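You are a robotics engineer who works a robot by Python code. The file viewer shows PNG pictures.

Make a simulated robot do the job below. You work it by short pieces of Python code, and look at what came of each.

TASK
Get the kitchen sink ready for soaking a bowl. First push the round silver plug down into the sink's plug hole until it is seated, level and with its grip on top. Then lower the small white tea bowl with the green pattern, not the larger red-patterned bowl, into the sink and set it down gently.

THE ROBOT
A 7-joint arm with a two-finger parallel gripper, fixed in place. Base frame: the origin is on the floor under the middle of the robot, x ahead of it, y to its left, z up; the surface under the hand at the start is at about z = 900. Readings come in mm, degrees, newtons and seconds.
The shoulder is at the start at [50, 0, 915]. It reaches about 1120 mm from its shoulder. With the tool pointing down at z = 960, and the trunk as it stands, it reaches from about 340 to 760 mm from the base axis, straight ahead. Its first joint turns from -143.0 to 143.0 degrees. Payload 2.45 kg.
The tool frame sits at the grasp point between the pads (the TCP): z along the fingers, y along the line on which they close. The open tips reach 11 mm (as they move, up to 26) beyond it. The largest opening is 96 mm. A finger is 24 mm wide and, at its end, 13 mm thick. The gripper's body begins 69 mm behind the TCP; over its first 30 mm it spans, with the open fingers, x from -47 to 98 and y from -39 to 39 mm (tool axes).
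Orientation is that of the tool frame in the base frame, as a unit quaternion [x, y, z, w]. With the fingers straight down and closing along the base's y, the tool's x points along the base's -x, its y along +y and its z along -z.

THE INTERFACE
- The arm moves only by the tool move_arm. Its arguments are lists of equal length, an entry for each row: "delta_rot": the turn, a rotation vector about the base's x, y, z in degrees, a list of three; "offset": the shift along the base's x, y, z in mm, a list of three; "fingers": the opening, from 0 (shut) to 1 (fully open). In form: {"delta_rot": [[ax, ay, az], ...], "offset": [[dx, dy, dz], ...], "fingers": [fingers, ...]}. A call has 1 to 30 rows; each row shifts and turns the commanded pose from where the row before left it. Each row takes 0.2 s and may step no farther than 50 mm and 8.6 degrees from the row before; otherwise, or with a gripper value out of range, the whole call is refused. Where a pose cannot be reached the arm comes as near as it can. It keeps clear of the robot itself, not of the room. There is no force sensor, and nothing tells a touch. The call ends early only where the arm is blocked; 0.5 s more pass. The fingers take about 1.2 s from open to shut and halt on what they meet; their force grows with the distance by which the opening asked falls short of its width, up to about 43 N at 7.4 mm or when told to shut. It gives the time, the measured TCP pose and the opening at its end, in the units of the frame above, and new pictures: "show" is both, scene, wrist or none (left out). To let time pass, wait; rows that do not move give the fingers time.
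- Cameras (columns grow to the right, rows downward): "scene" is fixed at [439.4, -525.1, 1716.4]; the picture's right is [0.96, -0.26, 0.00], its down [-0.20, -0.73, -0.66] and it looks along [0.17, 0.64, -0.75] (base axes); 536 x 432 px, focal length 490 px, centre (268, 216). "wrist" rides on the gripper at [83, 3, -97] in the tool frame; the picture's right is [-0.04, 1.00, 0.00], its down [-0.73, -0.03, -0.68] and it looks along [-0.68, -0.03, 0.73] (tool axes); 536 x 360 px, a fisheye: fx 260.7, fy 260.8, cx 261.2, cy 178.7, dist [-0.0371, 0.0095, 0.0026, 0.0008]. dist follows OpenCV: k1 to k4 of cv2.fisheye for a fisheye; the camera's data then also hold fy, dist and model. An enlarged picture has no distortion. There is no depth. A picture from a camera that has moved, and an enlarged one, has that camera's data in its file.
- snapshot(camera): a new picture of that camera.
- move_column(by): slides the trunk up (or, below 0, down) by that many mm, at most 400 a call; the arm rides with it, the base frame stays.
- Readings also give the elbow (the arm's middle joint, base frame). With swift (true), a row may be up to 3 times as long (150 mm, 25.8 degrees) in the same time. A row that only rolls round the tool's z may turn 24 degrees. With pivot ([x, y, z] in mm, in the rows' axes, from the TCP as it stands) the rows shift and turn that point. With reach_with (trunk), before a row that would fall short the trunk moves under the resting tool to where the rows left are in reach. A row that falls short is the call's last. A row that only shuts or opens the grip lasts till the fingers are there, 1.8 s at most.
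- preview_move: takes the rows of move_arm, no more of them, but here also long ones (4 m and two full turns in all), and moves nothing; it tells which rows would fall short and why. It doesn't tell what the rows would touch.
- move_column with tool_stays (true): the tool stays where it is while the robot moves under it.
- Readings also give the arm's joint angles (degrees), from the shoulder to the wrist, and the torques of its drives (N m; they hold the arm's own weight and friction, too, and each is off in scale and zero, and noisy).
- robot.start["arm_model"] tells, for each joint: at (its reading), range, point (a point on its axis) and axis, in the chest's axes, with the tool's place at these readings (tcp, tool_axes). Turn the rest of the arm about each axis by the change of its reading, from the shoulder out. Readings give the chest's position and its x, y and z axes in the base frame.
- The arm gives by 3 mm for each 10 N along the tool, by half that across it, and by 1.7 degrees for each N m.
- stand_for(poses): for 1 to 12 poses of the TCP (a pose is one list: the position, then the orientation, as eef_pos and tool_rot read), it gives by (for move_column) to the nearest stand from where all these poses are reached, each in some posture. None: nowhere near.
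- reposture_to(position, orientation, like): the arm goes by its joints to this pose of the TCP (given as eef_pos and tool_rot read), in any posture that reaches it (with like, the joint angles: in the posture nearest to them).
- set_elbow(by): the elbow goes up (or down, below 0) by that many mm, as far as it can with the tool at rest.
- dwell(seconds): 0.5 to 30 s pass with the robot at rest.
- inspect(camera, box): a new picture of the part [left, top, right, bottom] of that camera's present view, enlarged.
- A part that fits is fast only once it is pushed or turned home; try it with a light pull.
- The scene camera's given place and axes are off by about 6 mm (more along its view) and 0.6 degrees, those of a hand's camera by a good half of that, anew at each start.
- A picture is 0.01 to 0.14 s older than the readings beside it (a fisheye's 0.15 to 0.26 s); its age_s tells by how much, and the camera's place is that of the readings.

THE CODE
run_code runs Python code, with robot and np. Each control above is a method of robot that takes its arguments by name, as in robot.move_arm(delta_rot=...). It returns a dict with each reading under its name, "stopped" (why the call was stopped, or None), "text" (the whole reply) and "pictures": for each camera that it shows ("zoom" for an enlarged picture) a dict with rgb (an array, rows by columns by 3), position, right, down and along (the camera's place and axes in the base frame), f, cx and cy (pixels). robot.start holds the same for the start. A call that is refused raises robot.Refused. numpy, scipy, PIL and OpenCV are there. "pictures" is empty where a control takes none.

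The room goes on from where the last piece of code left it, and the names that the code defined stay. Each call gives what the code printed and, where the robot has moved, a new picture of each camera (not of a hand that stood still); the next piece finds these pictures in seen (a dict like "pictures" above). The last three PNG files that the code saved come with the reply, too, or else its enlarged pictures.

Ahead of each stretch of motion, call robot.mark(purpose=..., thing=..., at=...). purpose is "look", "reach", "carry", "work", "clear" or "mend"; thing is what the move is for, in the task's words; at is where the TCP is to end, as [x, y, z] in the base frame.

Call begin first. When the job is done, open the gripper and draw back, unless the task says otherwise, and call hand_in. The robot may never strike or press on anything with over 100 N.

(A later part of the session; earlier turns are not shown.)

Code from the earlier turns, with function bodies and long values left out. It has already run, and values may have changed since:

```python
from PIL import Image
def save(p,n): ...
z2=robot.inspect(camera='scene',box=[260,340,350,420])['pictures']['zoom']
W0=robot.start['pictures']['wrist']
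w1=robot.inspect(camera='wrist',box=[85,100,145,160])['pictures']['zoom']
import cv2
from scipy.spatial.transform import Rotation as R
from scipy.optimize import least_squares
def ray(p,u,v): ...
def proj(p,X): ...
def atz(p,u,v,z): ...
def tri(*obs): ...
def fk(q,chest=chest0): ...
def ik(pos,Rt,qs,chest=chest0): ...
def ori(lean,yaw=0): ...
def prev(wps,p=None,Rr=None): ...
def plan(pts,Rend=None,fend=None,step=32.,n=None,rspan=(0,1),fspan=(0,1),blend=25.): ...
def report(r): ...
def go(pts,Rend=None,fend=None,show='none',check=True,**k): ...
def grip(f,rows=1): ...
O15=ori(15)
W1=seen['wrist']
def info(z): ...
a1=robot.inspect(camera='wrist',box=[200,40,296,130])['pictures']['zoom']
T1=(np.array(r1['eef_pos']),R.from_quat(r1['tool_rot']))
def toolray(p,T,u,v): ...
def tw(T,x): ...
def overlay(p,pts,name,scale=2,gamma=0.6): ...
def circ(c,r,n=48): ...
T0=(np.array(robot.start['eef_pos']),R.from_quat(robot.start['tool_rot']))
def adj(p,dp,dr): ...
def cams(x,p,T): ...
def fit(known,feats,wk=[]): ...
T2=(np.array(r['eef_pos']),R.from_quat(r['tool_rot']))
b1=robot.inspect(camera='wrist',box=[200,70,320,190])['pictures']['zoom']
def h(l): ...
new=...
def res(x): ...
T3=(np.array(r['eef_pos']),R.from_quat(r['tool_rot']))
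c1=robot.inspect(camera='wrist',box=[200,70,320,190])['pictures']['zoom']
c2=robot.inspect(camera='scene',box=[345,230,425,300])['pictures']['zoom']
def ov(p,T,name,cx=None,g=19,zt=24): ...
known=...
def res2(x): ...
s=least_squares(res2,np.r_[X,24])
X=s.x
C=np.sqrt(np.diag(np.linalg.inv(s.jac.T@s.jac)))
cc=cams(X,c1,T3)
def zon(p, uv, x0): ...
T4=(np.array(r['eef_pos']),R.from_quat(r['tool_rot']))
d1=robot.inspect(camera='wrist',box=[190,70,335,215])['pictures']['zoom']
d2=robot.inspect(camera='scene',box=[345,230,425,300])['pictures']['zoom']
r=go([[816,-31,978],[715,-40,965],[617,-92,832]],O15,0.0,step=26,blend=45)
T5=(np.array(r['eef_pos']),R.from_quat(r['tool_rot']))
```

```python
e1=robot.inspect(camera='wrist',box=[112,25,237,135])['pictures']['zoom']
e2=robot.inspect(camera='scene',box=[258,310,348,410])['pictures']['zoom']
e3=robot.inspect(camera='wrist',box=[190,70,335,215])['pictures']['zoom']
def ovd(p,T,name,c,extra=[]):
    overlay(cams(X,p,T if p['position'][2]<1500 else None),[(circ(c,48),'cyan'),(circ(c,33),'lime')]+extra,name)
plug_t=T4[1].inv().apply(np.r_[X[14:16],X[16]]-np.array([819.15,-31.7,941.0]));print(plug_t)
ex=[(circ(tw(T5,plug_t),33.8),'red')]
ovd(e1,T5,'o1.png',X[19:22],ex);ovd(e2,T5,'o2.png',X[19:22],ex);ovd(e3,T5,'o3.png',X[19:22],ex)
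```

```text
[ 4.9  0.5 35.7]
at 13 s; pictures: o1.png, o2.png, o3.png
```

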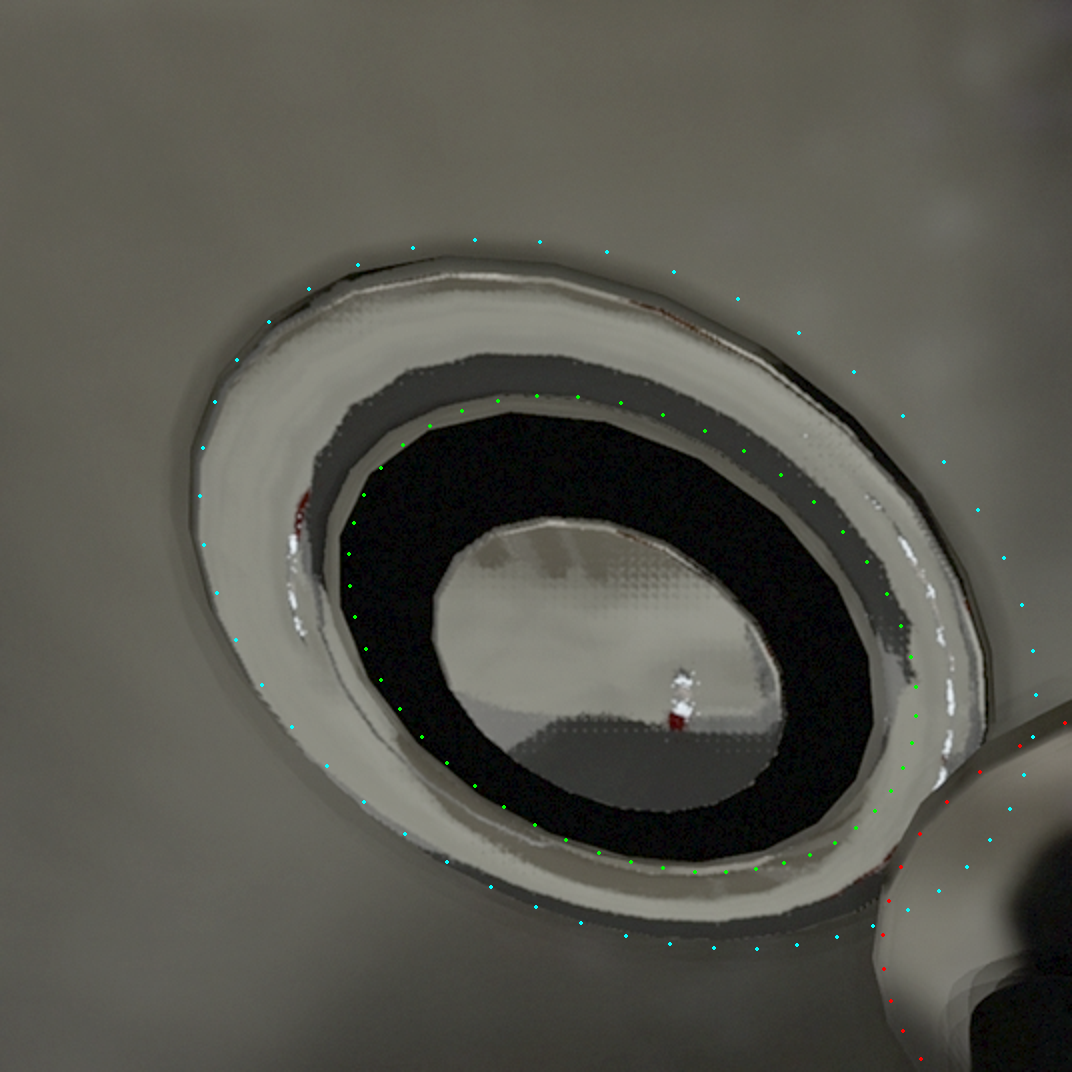

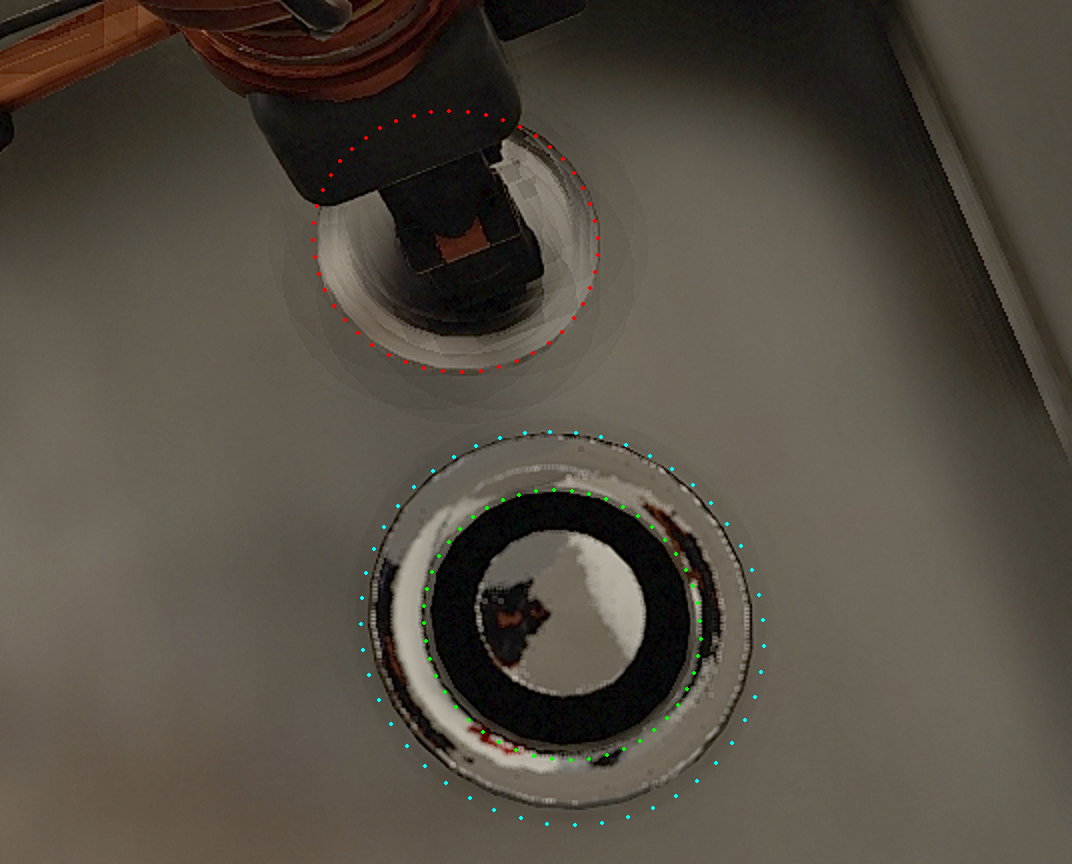

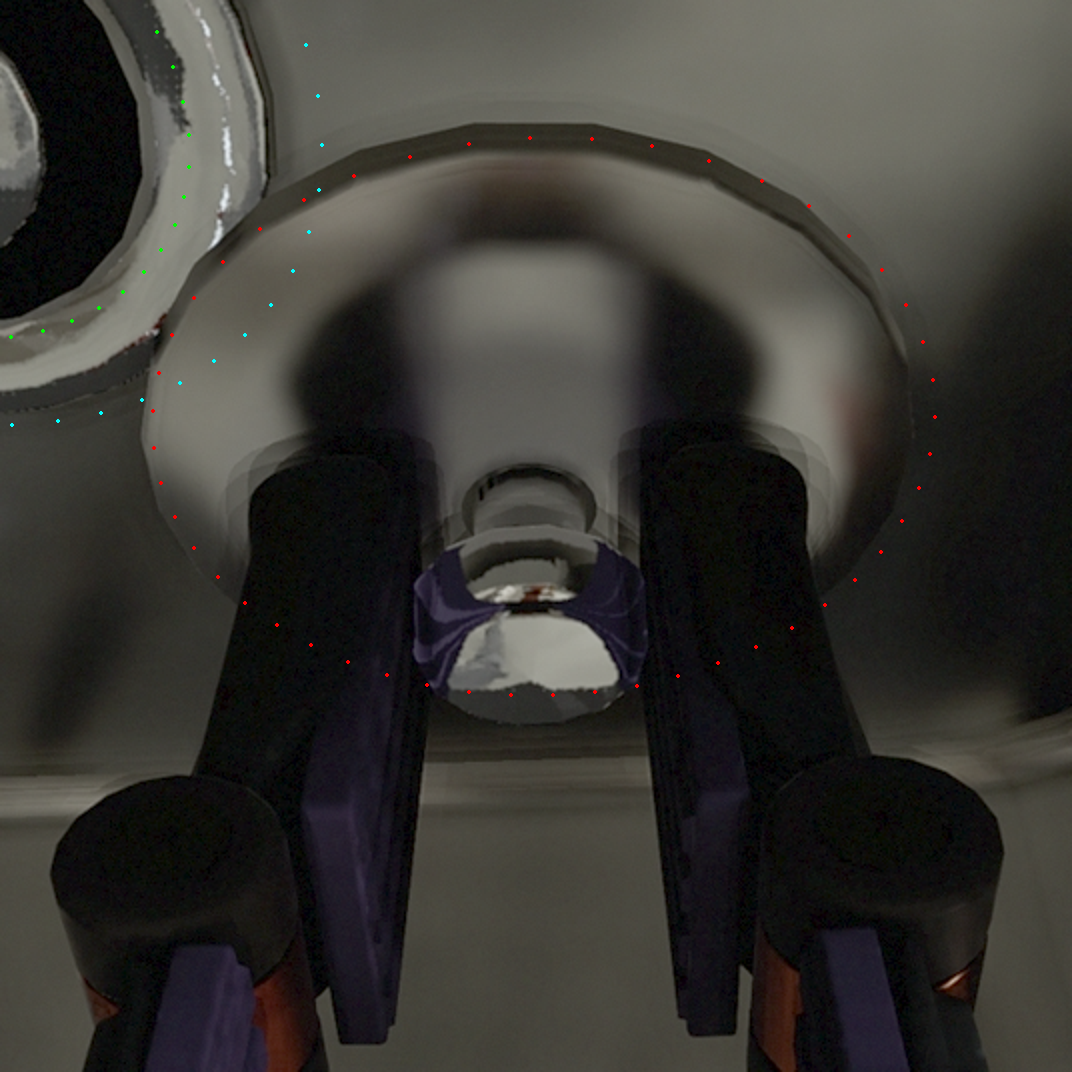

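```python
def ring(p,thr=22):
    g=cv2.GaussianBlur(p['rgb'].mean(2).astype(np.float32),(0,0),1.0)
    m=(g<thr).astype(np.uint8)
    cs,hier=cv2.findContours(m,cv2.RETR_CCOMP,cv2.CHAIN_APPROX_NONE)
    best=max([i for i in range(len(cs)) if hier[0][i][2]>=0],key=lambda i:max(cv2.contourArea(cs[j]) for j in range(len(cs)) if hier[0][j][3]==i))
    return cs[best][:,0,:].astype(float)
for p in (e1,e2,z2,w1):
    print(np.percentile(p['rgb'].mean(2),[1,3,10,50]))
def blackring(p,c,thr,n=36):
    # walk outward from the middle of the black ring to its outer edge
    g=cv2.GaussianBlur(p['rgb'].mean(2).astype(np.float32),(0,0),.8);out=[]
    for t in np.linspace(0,2*np.pi,n,endpoint=False):
        rs=np.arange(26,38,.05);uv=proj(p,np.array(c)+np.c_[rs*np.cos(t),rs*np.sin(t),0*rs])
        val=cv2.remap(g,uv[:,0].astype(np.float32)[None],uv[:,1].astype(np.float32)[None],cv2.INTER_LINEAR)[0]
        k=np.argmax(val>thr)
        if k>0: out.append(tuple(uv[k]))
    return out
br1=blackring(cams(X,e1,T5),X[19:22]+[0,-1.5,0],14);br2=blackring(cams(X,e2,None),X[19:22]+[0,1.5,0],14)
def cfit(p,uvs,z):
    Q=np.array([atz(p,u,v,z)[:2] for u,v in uvs]);s=least_squares(lambda x:np.linalg.norm(Q-x[:2],axis=1)-x[2],[*Q.mean(0),30],loss='soft_l1',f_scale=.3)
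    return np.round(s.x,2).tolist(),round(float(np.std(s.fun)),2),len(Q)
fl1=h([(197,480),(230,375),(350,283),(460,262),(570,270),(760,355),(900,490),(985,660),(860,900),(710,940),(480,878),(330,770),(225,625)])
fl2=h([(371,620),(751,620),(560,433),(570,806),(430,485),(700,490),(690,758),(430,752)])
pl3=h([(142,435),(912,420),(530,138),(200,280),(860,285),(165,530),(870,545),(360,165),(710,165)])
pl2=h([(316,250),(600,245),(460,373),(350,330),(560,335),(560,150)])
for z in (728,732,736,740):
    print(z,'ring w',cfit(cams(X,e1,T5),br1,z),'s',cfit(cams(X,e2,None),br2,z))
    print('   flange w',cfit(cams(X,e1,T5),fl1,z),'s',cfit(cams(X,e2,None),fl2,z))
for z in (793,797,801):
    print(z,'plug w',cfit(cams(X,e3,T5),pl3,z),'s',cfit(cams(X,e2,None),pl2,z))
print(tw(T5,plug_t))
for p,T in((W0,T0),(a1,T1),(b1,T2),(c1,T3),(d1,T4),(e1,T5)): print(T[1].inv().apply(p['position']-T[0]),np.round(T[1].inv().apply(p['along']),4).tolist())
```

```text
[ 0.   0.7  4.7 45.7]
[ 0.3  1.3  4.7 42. ]
[ 0.3  1.  40.  53.7]
[ 0.7  3.3 23.3 48.7]
728 ring w ([631.14, -168.86, 32.01], 0.16, 36) s ([628.43, -159.49, 31.21], 0.22, 36)
   flange w ([630.75, -168.81, 46.87], 0.52, 13) s ([628.75, -158.82, 45.77], 0.83, 8)
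732 ring w ([628.32, -167.08, 31.29], 0.15, 36) s ([627.68, -160.99, 31.08], 0.22, 36)
   flange w ([627.95, -167.03, 45.81], 0.51, 13) s ([628.0, -160.32, 45.59], 0.83, 8)
736 ring w ([625.51, -165.3, 30.56], 0.15, 36) s ([626.93, -162.49, 30.96], 0.22, 36)
   flange w ([625.14, -165.24, 44.75], 0.49, 13) s ([627.25, -161.82, 45.4], 0.82, 8)
740 ring w ([622.69, -163.51, 29.84], 0.15, 36) s ([626.18, -163.98, 30.83], 0.21, 36)
   flange w ([622.34, -163.46, 43.69], 0.48, 13) s ([626.5, -163.32, 45.22], 0.82, 8)
793 plug w ([624.81, -92.59, 34.86], 0.4, 9) s ([621.69, -88.97, 34.45], 0.43, 6)
797 plug w ([620.58, -92.5, 33.61], 0.38, 9) s ([620.92, -90.88, 34.31], 0.42, 6)
801 plug w ([616.35, -92.41, 32.36], 0.37, 9) s ([620.15, -92.78, 34.16], 0.42, 6)
[620.5 -91.1 797.1]
[ 82.1   1.3 -96.5] [-0.6792, -0.0237, 0.7335]
[ 83.2   1.1 -96.5] [-0.68, -0.027, 0.7327]
[ 82.7   3.8 -96.7] [-0.6786, -0.0273, 0.734]
[ 82.4   3.2 -97.4] [-0.6771, -0.0269, 0.7354]
[ 82.9   3.8 -95.2] [-0.6772, -0.0254, 0.7353]
[ 82.9   1.9 -96.8] [-0.6803, -0.0273, 0.7324]
at 13 s; pictures: none, as the robot has not moved
```

```python
r=go([[622,-160,806],[622.3,-164.3,789]],O15,0.0,step=20,blend=20)
T6=(np.array(r['eef_pos']),R.from_quat(r['tool_rot']))
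f1=robot.inspect(camera='wrist',box=[180,45,345,200])['pictures']['zoom']
f2=robot.inspect(camera='scene',box=[265,335,345,415])['pictures']['zoom']
D=np.array([626.6,-164,735.5])
def ovd(p,T,name,c,extra=[]):
    overlay(cams(X,p,T if p['position'][2]<1500 else None),[(circ(c,45.3),'cyan'),(circ(c,30.9),'lime')]+extra,name)
ex=[(circ(tw(T6,plug_t),33.8),'red')]
ovd(f1,T6,'o1.png',D,ex);ovd(f2,T6,'o2.png',D,ex)
```

```text
t 14.6 stopped None pos [ 621.6 -163.7  788.9] err [-0.7  0.6 -0.1] roterr [0.21, -0.06, 0.14] gap 20.4
  q [9.5, 16.6, 10.8, 23.7, -18.6, 6.9, -11.3] tau [1.02, -19.24, -2.18, -4.1, -0.05, -0.33, 0.11] elbow [430.4, -151.3, 1225.9] chest [-0.6, 0.3, 998.7]
at 15 s; pictures: scene, wrist, o1.png, o2.png
```

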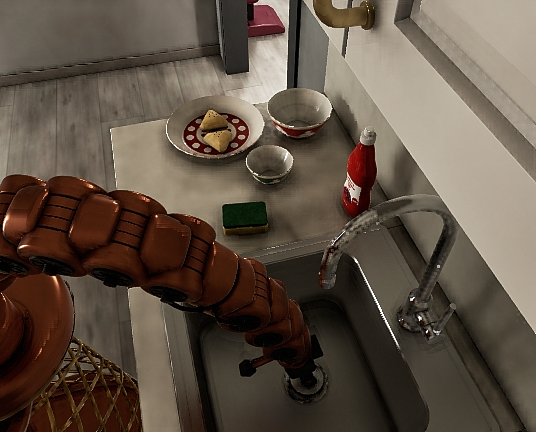

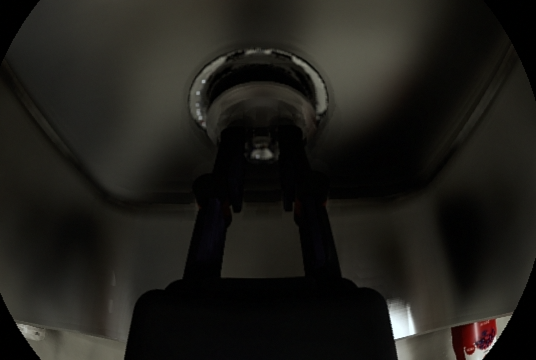

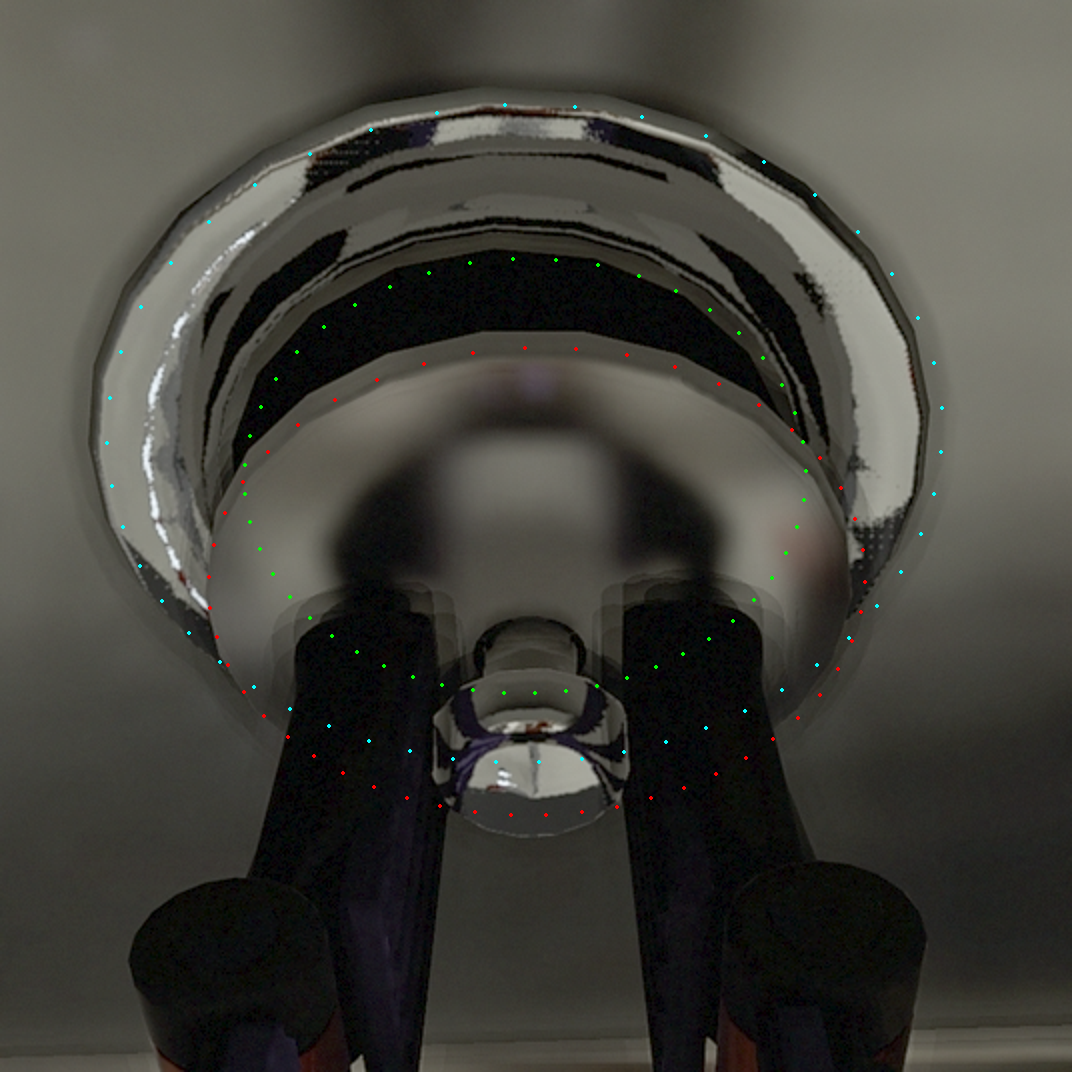

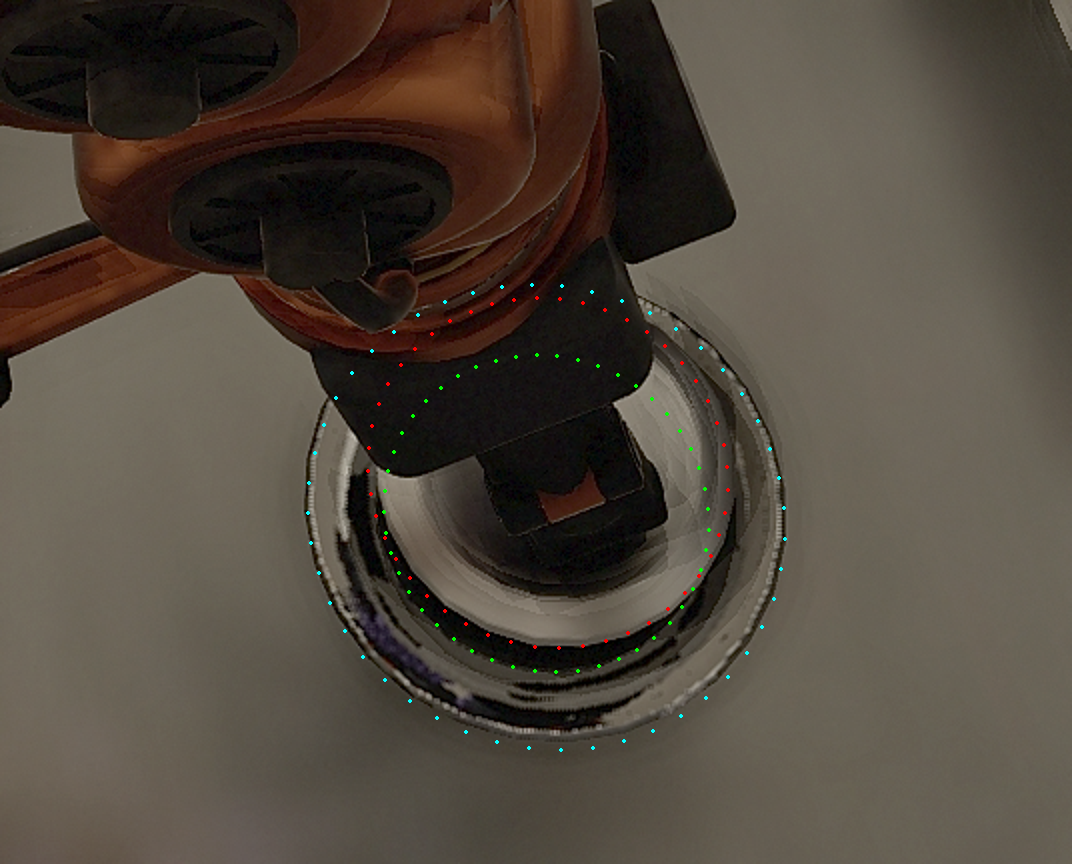

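```python
flw=h([(90,440),(929,415),(505,97),(183,215),(850,232),(120,540),(905,520),(310,135),(700,137),(160,610)])
plw=h([(208,590),(851,580),(530,345),(300,418),(760,402),(222,660),(840,660)])
fls=h([(306,505),(786,510),(555,742),(380,672),(720,680),(740,380),(330,400)])
pls=h([(378,485),(730,470),(555,646),(430,600),(680,603),(690,370)])
for z in (733,735,737): print(z,'flange w',cfit(cams(X,f1,T6),flw,z),'s',cfit(cams(X,f2,None),fls,z))
for z in (751.5,753.5,755.5): print(z,'plug w',cfit(cams(X,f1,T6),plw,z),'s',cfit(cams(X,f2,None),pls,z))
```

```text
733 flange w ([627.68, -165.75, 45.87], 0.28, 10) s ([627.62, -161.71, 45.81], 0.19, 7)
735 flange w ([625.87, -165.68, 45.15], 0.28, 10) s ([627.24, -162.46, 45.71], 0.19, 7)
737 flange w ([624.06, -165.62, 44.43], 0.27, 10) s ([626.87, -163.21, 45.62], 0.19, 7)
751.5 plug w ([627.53, -163.38, 34.24], 0.43, 7) s ([627.4, -163.21, 33.43], 0.43, 6)
753.5 plug w ([625.42, -163.35, 33.6], 0.42, 7) s ([627.02, -163.97, 33.36], 0.43, 6)
755.5 plug w ([623.3, -163.32, 32.97], 0.41, 7) s ([626.64, -164.72, 33.29], 0.43, 6)
at 15 s; pictures: none, as the robot has not moved
```

```python
robot.mark(purpose='work',thing='round silver plug',at=[622.6,-166,768])
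r=go([[622.6,-166,783],[622.6,-166,770]],O15,0.0,n=6,blend=3)
T7=(np.array(r['eef_pos']),R.from_quat(r['tool_rot']))
g1=robot.inspect(camera='wrist',box=[180,45,345,200])['pictures']['zoom']
g2=robot.inspect(camera='scene',box=[265,335,345,415])['pictures']['zoom']
ex=[(circ(tw(T7,plug_t),33.8),'red')]
ovd(g1,T7,'o1.png',D,ex);ovd(g2,T7,'o2.png',D,ex)
```

```text
t 16.0 stopped None pos [ 621.8 -166.   778.5] err [-0.8  0.   8.5] roterr [0.21, -0.4, 0.14] gap 20.4
  q [9.5, 17.1, 11.0, 23.7, -18.7, 6.5, -11.7] tau [-0.76, 9.43, -1.41, 12.94, 0.08, 2.1, 0.13] elbow [433.4, -155.4, 1216.4] chest [-0.1, 0.8, 999.1]
at 16 s; pictures: scene, wrist, o1.png, o2.png
```

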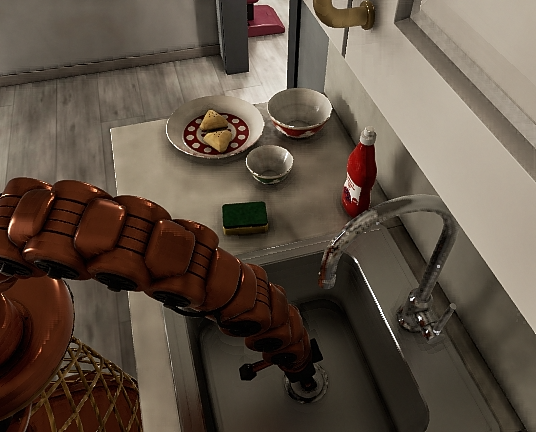

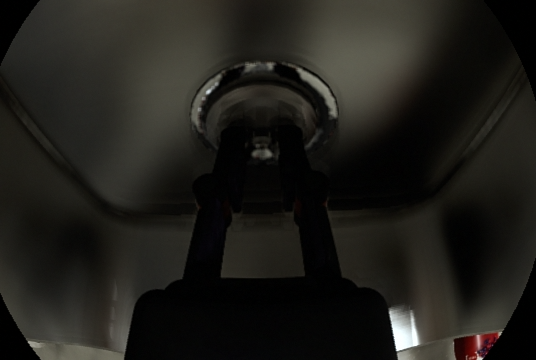

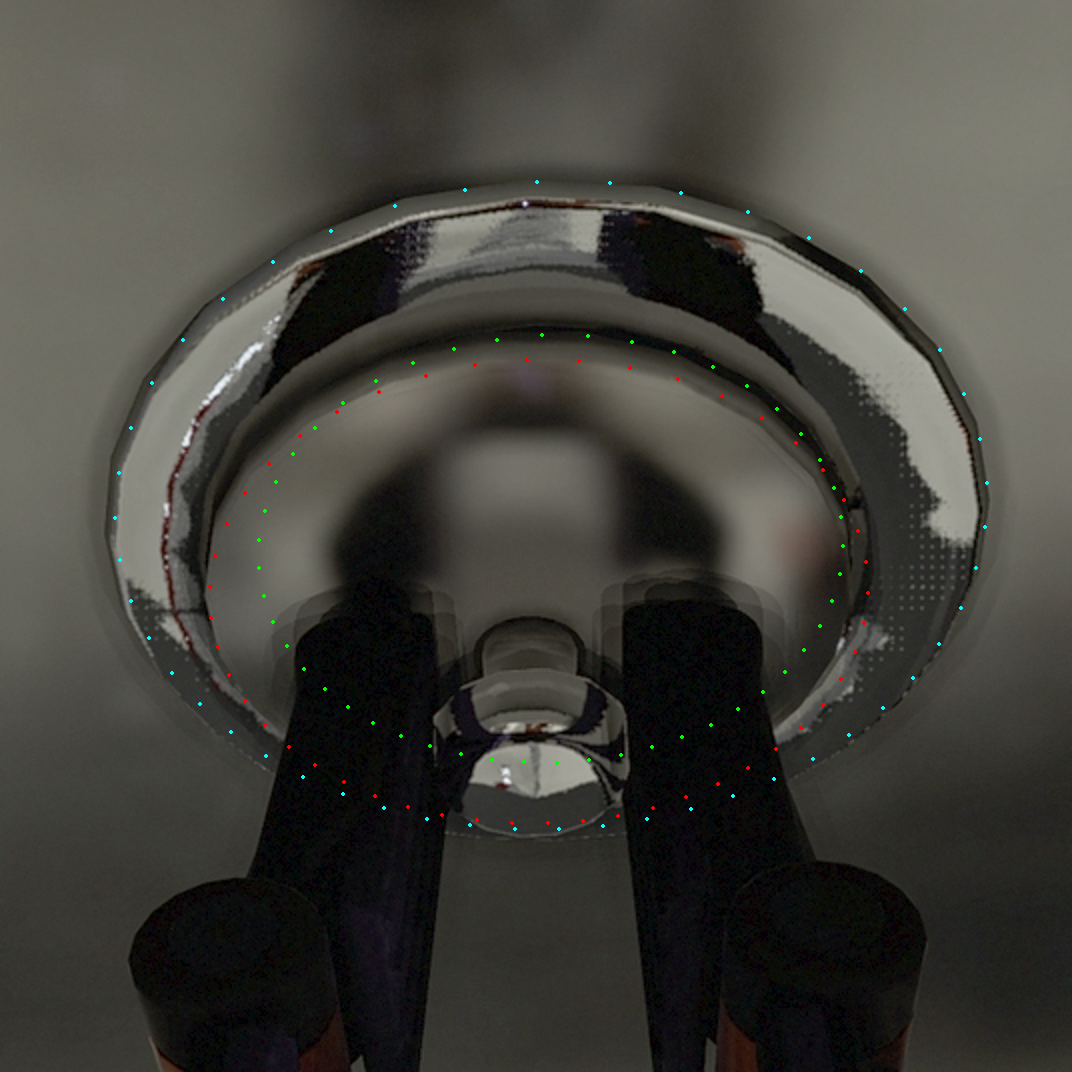

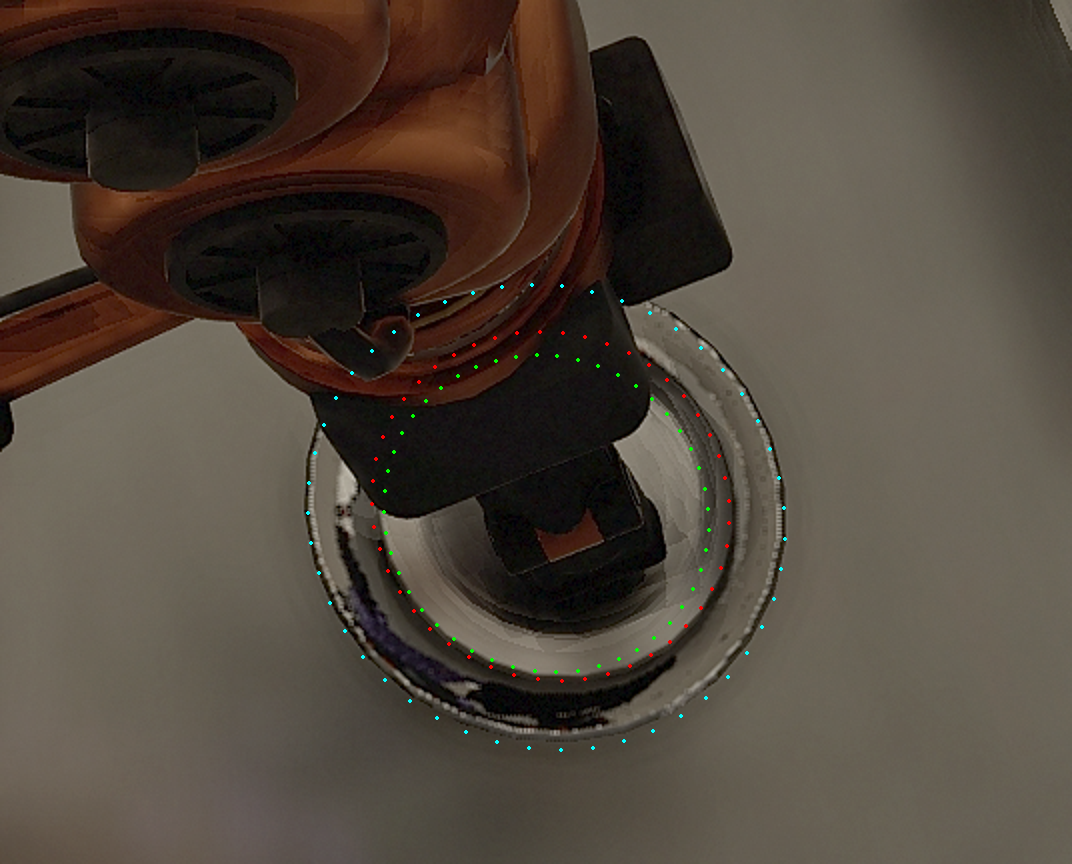

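```python
flw2=h([(106,525),(989,500),(540,188),(210,305),(870,275),(140,635),(960,615),(345,222),(720,205),(250,755),(850,748)])
for z in (733,735,737): print(z,'flange w',cfit(cams(X,g1,T7),flw2,z))
for z in (741,743,745): print(z,'plug w',cfit(cams(X,g1,T7),plw,z))
g3=robot.inspect(camera='wrist',box=[185,55,265,135])['pictures']['zoom']
g4=robot.inspect(camera='wrist',box=[265,55,345,135])['pictures']['zoom']
overlay(g3,[],'o1.png',gamma=.5);overlay(g4,[],'o2.png',gamma=.5)
im=(255*(W1['rgb']/255.)**.6).astype(np.uint8)
Image.fromarray(im[0:200,100:420]).resize((1280,800),Image.BICUBIC).save('o3.png')
```

```text
733 flange w ([630.01, -164.19, 47.06], 0.35, 11)
735 flange w ([627.98, -164.18, 46.24], 0.34, 11)
737 flange w ([625.94, -164.18, 45.43], 0.33, 11)
741 plug w ([626.44, -165.84, 33.89], 0.43, 7)
743 plug w ([624.32, -165.81, 33.26], 0.42, 7)
745 plug w ([622.2, -165.77, 32.62], 0.41, 7)
at 16 s; pictures: o1.png, o2.png, o3.png
```

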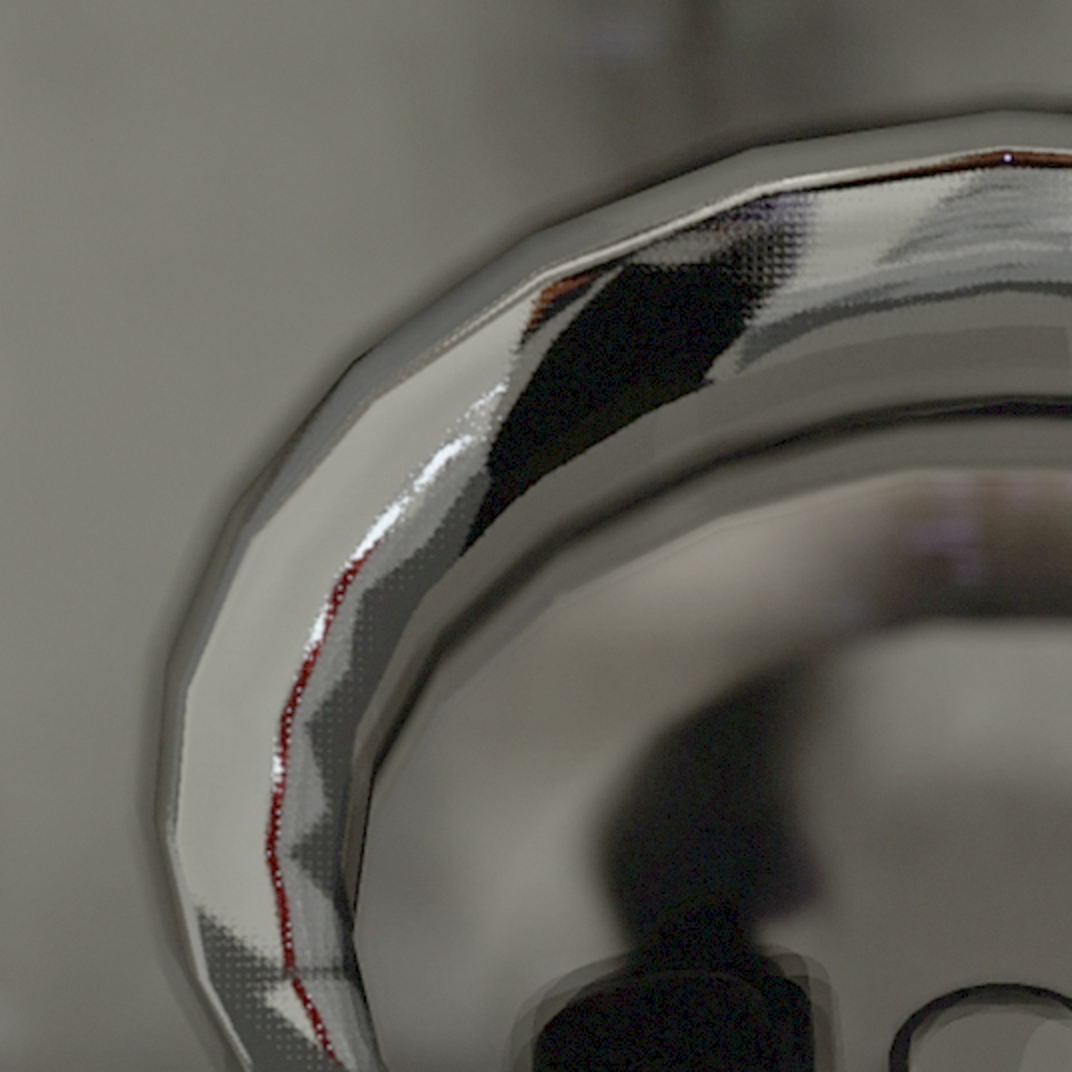

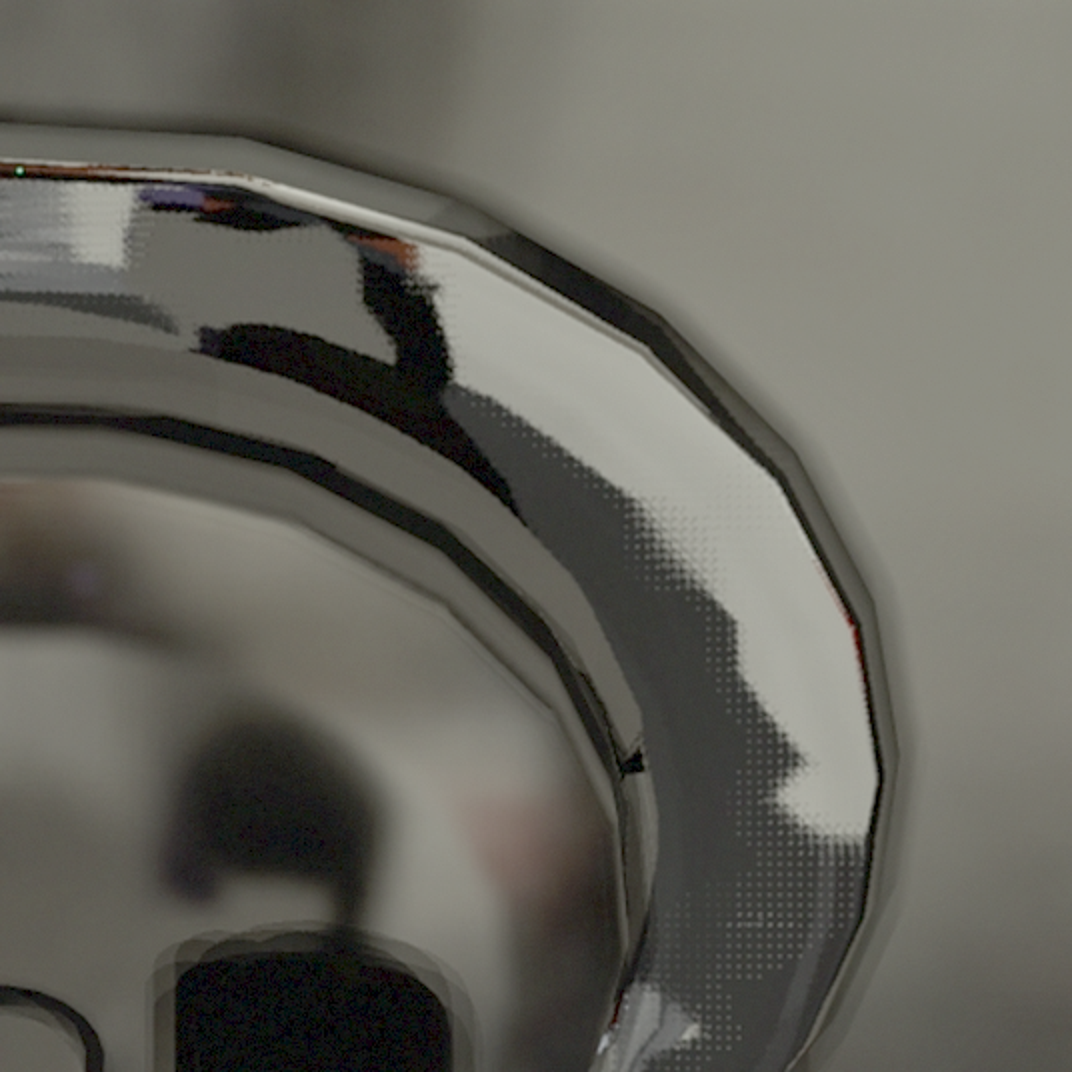

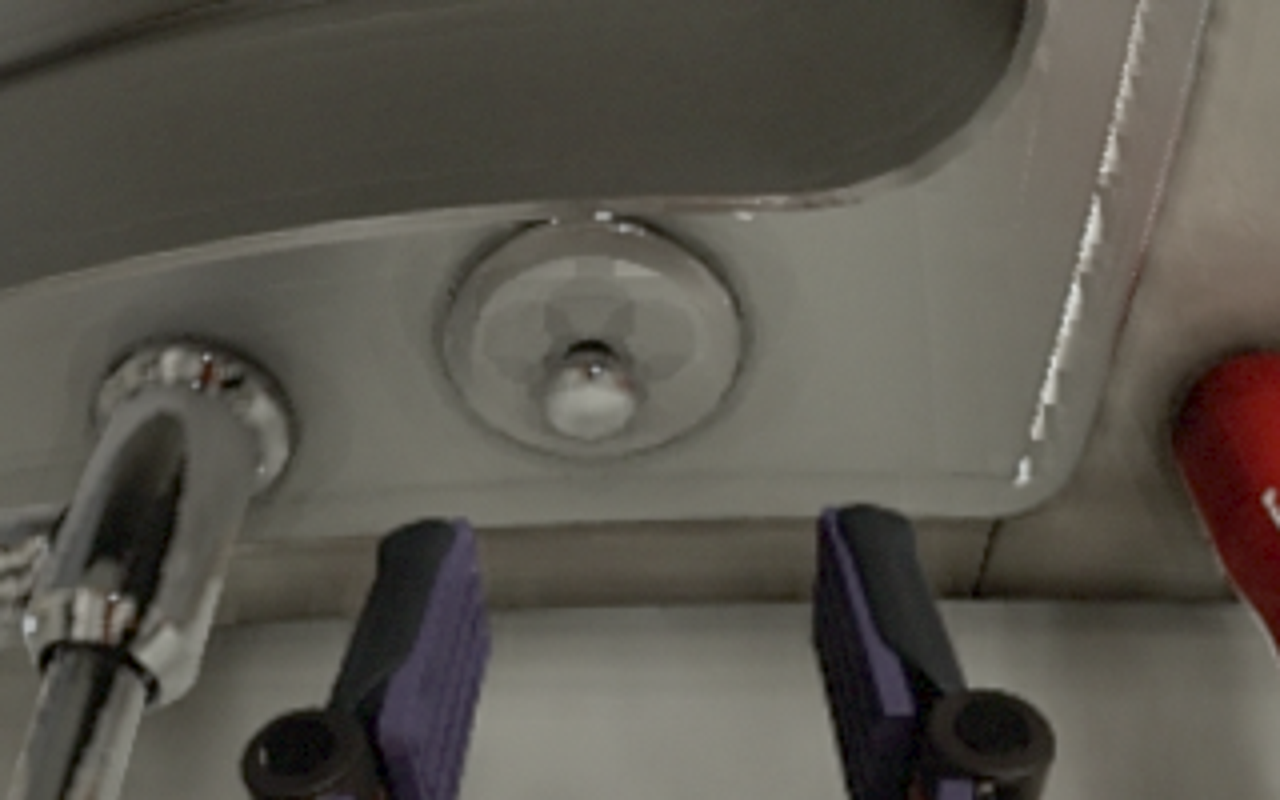

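```python
r=go([[622.6,-165.6,782]],O15,0.0,n=4)
T8=(np.array(r['eef_pos']),R.from_quat(r['tool_rot']))
h1=robot.inspect(camera='wrist',box=[180,45,345,200])['pictures']['zoom']
ovd(h1,T8,'o1.png',D,[(circ(tw(T8,plug_t),33.8),'red')])
```

```text
t 17.3 stopped None pos [ 623.1 -167.1  784. ] err [ 0.5 -1.5  2. ] roterr [0.34, -0.06, 0.04] gap 20.4
  q [9.5, 16.8, 11.0, 23.6, -18.6, 6.8, -11.6] tau [0.56, -17.72, -2.29, -3.2, 0.1, -0.6, 0.13] elbow [431.9, -154.1, 1221.3] chest [0.5, 0.9, 998.9]
at 17 s; pictures: scene, wrist, o1.png
```

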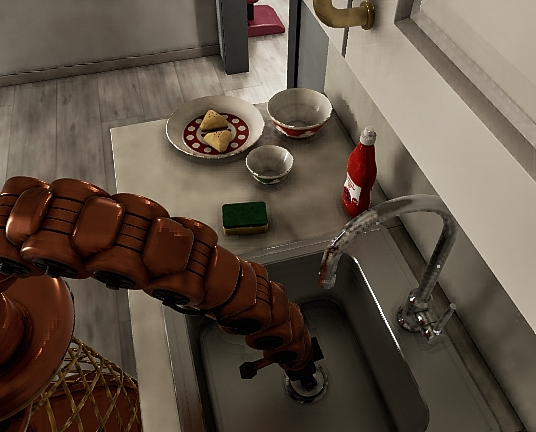

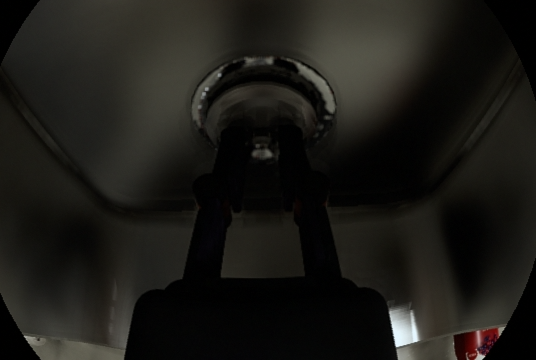

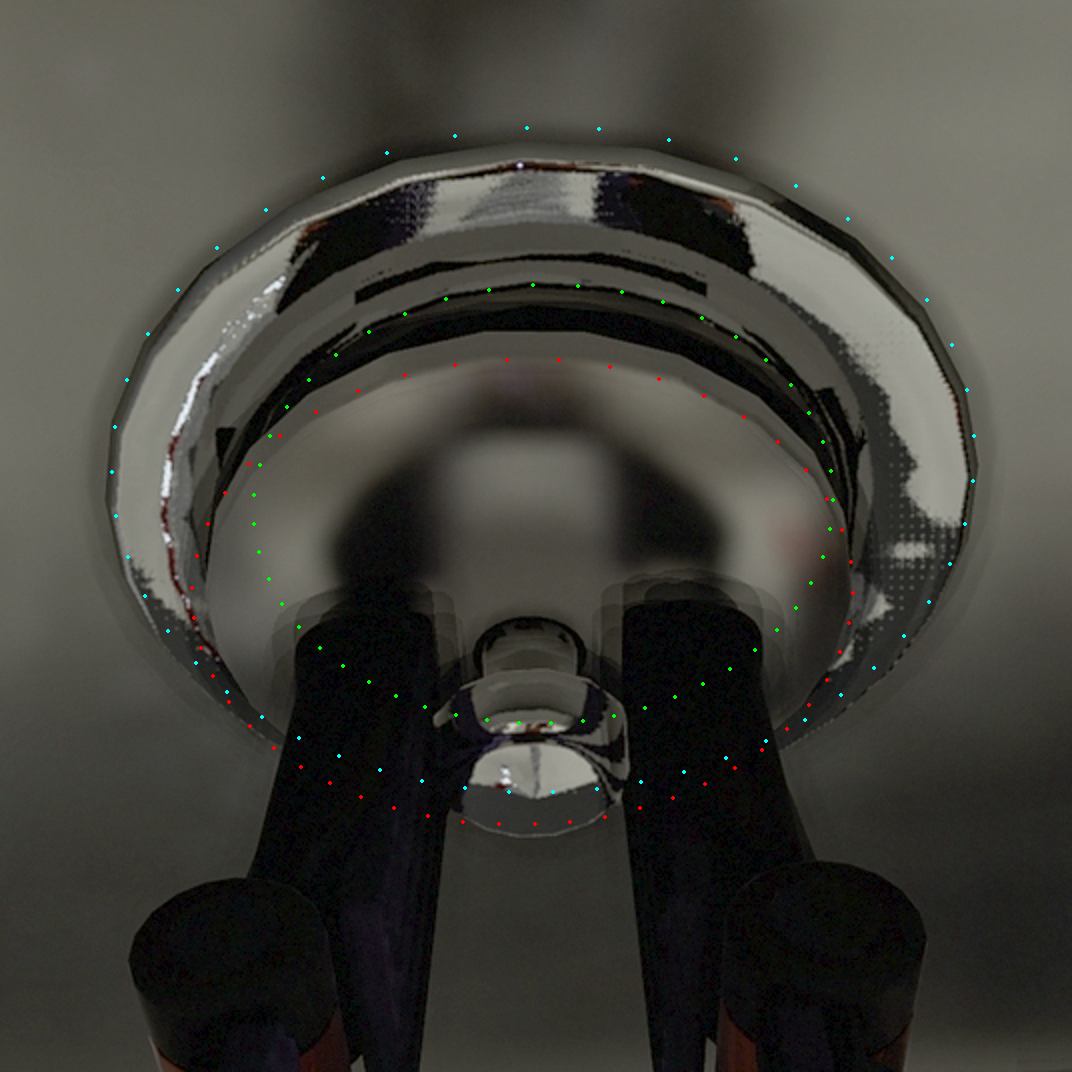

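```python
flw3=h([(107,490),(978,468),(520,143),(208,268),(855,240),(130,590),(960,570),(392,163),(710,168),(250,725),(835,718),(147,345),(945,345)])
plwo=h([(207,590),(851,580),(535,331),(300,415),(760,400),(222,660),(840,660),(390,355),(680,352)])
for z in (734,736,738): print(z,'flange w',cfit(cams(X,h1,T8),flw3,z))
for z in (745,747,749): print(z,'plug w',cfit(cams(X,h1,T8),plwo,z))
h2=robot.inspect(camera='scene',box=[278,355,334,407])['pictures']['zoom']
overlay(h2,[],'o1.png',gamma=.55)
```

```text
734 flange w ([630.52, -164.07, 46.94], 0.17, 13)
736 flange w ([628.57, -164.06, 46.16], 0.17, 13)
738 flange w ([626.62, -164.04, 45.37], 0.16, 13)
745 plug w ([628.03, -165.24, 34.28], 0.55, 9)
747 plug w ([625.93, -165.21, 33.65], 0.54, 9)
749 plug w ([623.83, -165.17, 33.01], 0.53, 9)
at 17 s; pictures: o1.png
```

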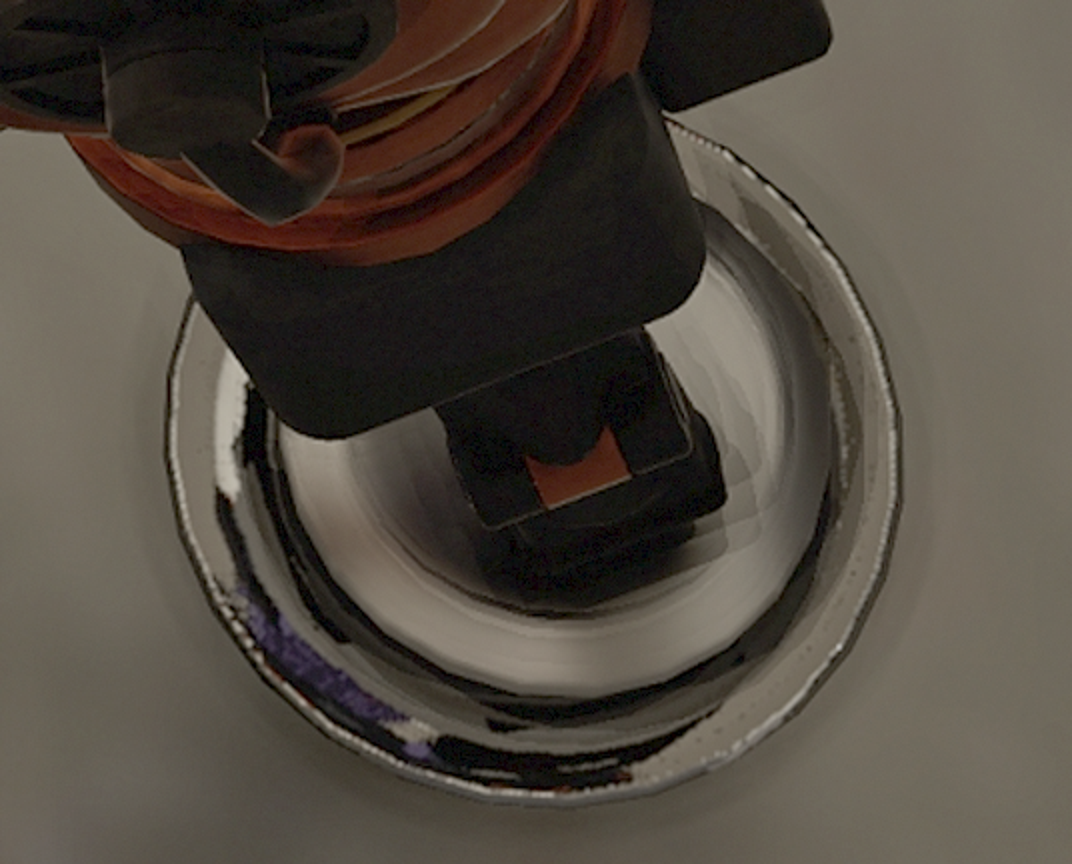

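```python
fls=h([(165,440),(177,340),(185,545),(235,640),(305,722),(395,776),(495,803),(600,806),(700,779),(785,725),(850,650),(893,555),(903,450),(890,365),(840,272),(770,185),(680,120)])
pls=h([(279,450),(300,530),(345,600),(400,645),(470,683),(545,697),(620,694),(690,668),(755,620),(800,555),(828,480),(833,400),(812,320),(765,252),(705,205)])
for z in (734,736,738): print(z,'flange s',cfit(cams(X,h2,None),fls,z))
for z in (747,749,751): print(z,'plug s',cfit(cams(X,h2,None),pls,z))
```

```text
734 flange s ([627.45, -161.75, 45.76], 0.27, 17)
736 flange s ([627.07, -162.5, 45.66], 0.27, 17)
738 flange s ([626.7, -163.25, 45.57], 0.27, 17)
747 plug s ([628.0, -164.78, 34.43], 0.33, 15)
749 plug s ([627.61, -165.53, 34.36], 0.33, 15)
751 plug s ([627.23, -166.28, 34.29], 0.33, 15)
at 17 s; pictures: none, as the robot has not moved
```

```python
r=go([[621.8,-163.9,780]],O15,0.0,n=3)
T9=(np.array(r['eef_pos']),R.from_quat(r['tool_rot']))
i1=robot.inspect(camera='wrist',box=[180,45,345,200])['pictures']['zoom']
i2=robot.inspect(camera='scene',box=[278,355,334,407])['pictures']['zoom']
overlay(i1,[],'o1.png');overlay(i2,[],'o2.png',gamma=.55)
```

```text
t 18.2 stopped None pos [ 621.6 -162.3  779.4] err [-0.2  1.6 -0.6] roterr [0.34, -0.06, 0.04] gap 20.4
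  q [9.4, 16.9, 10.8, 23.7, -18.5, 6.6, -11.4] tau [1.26, -18.43, -2.59, -2.86, 0.03, -0.36, 0.16] elbow [436.0, -152.2, 1217.8] chest [0.6, 0.9, 998.9]
at 18 s; pictures: scene, wrist, o1.png, o2.png
```

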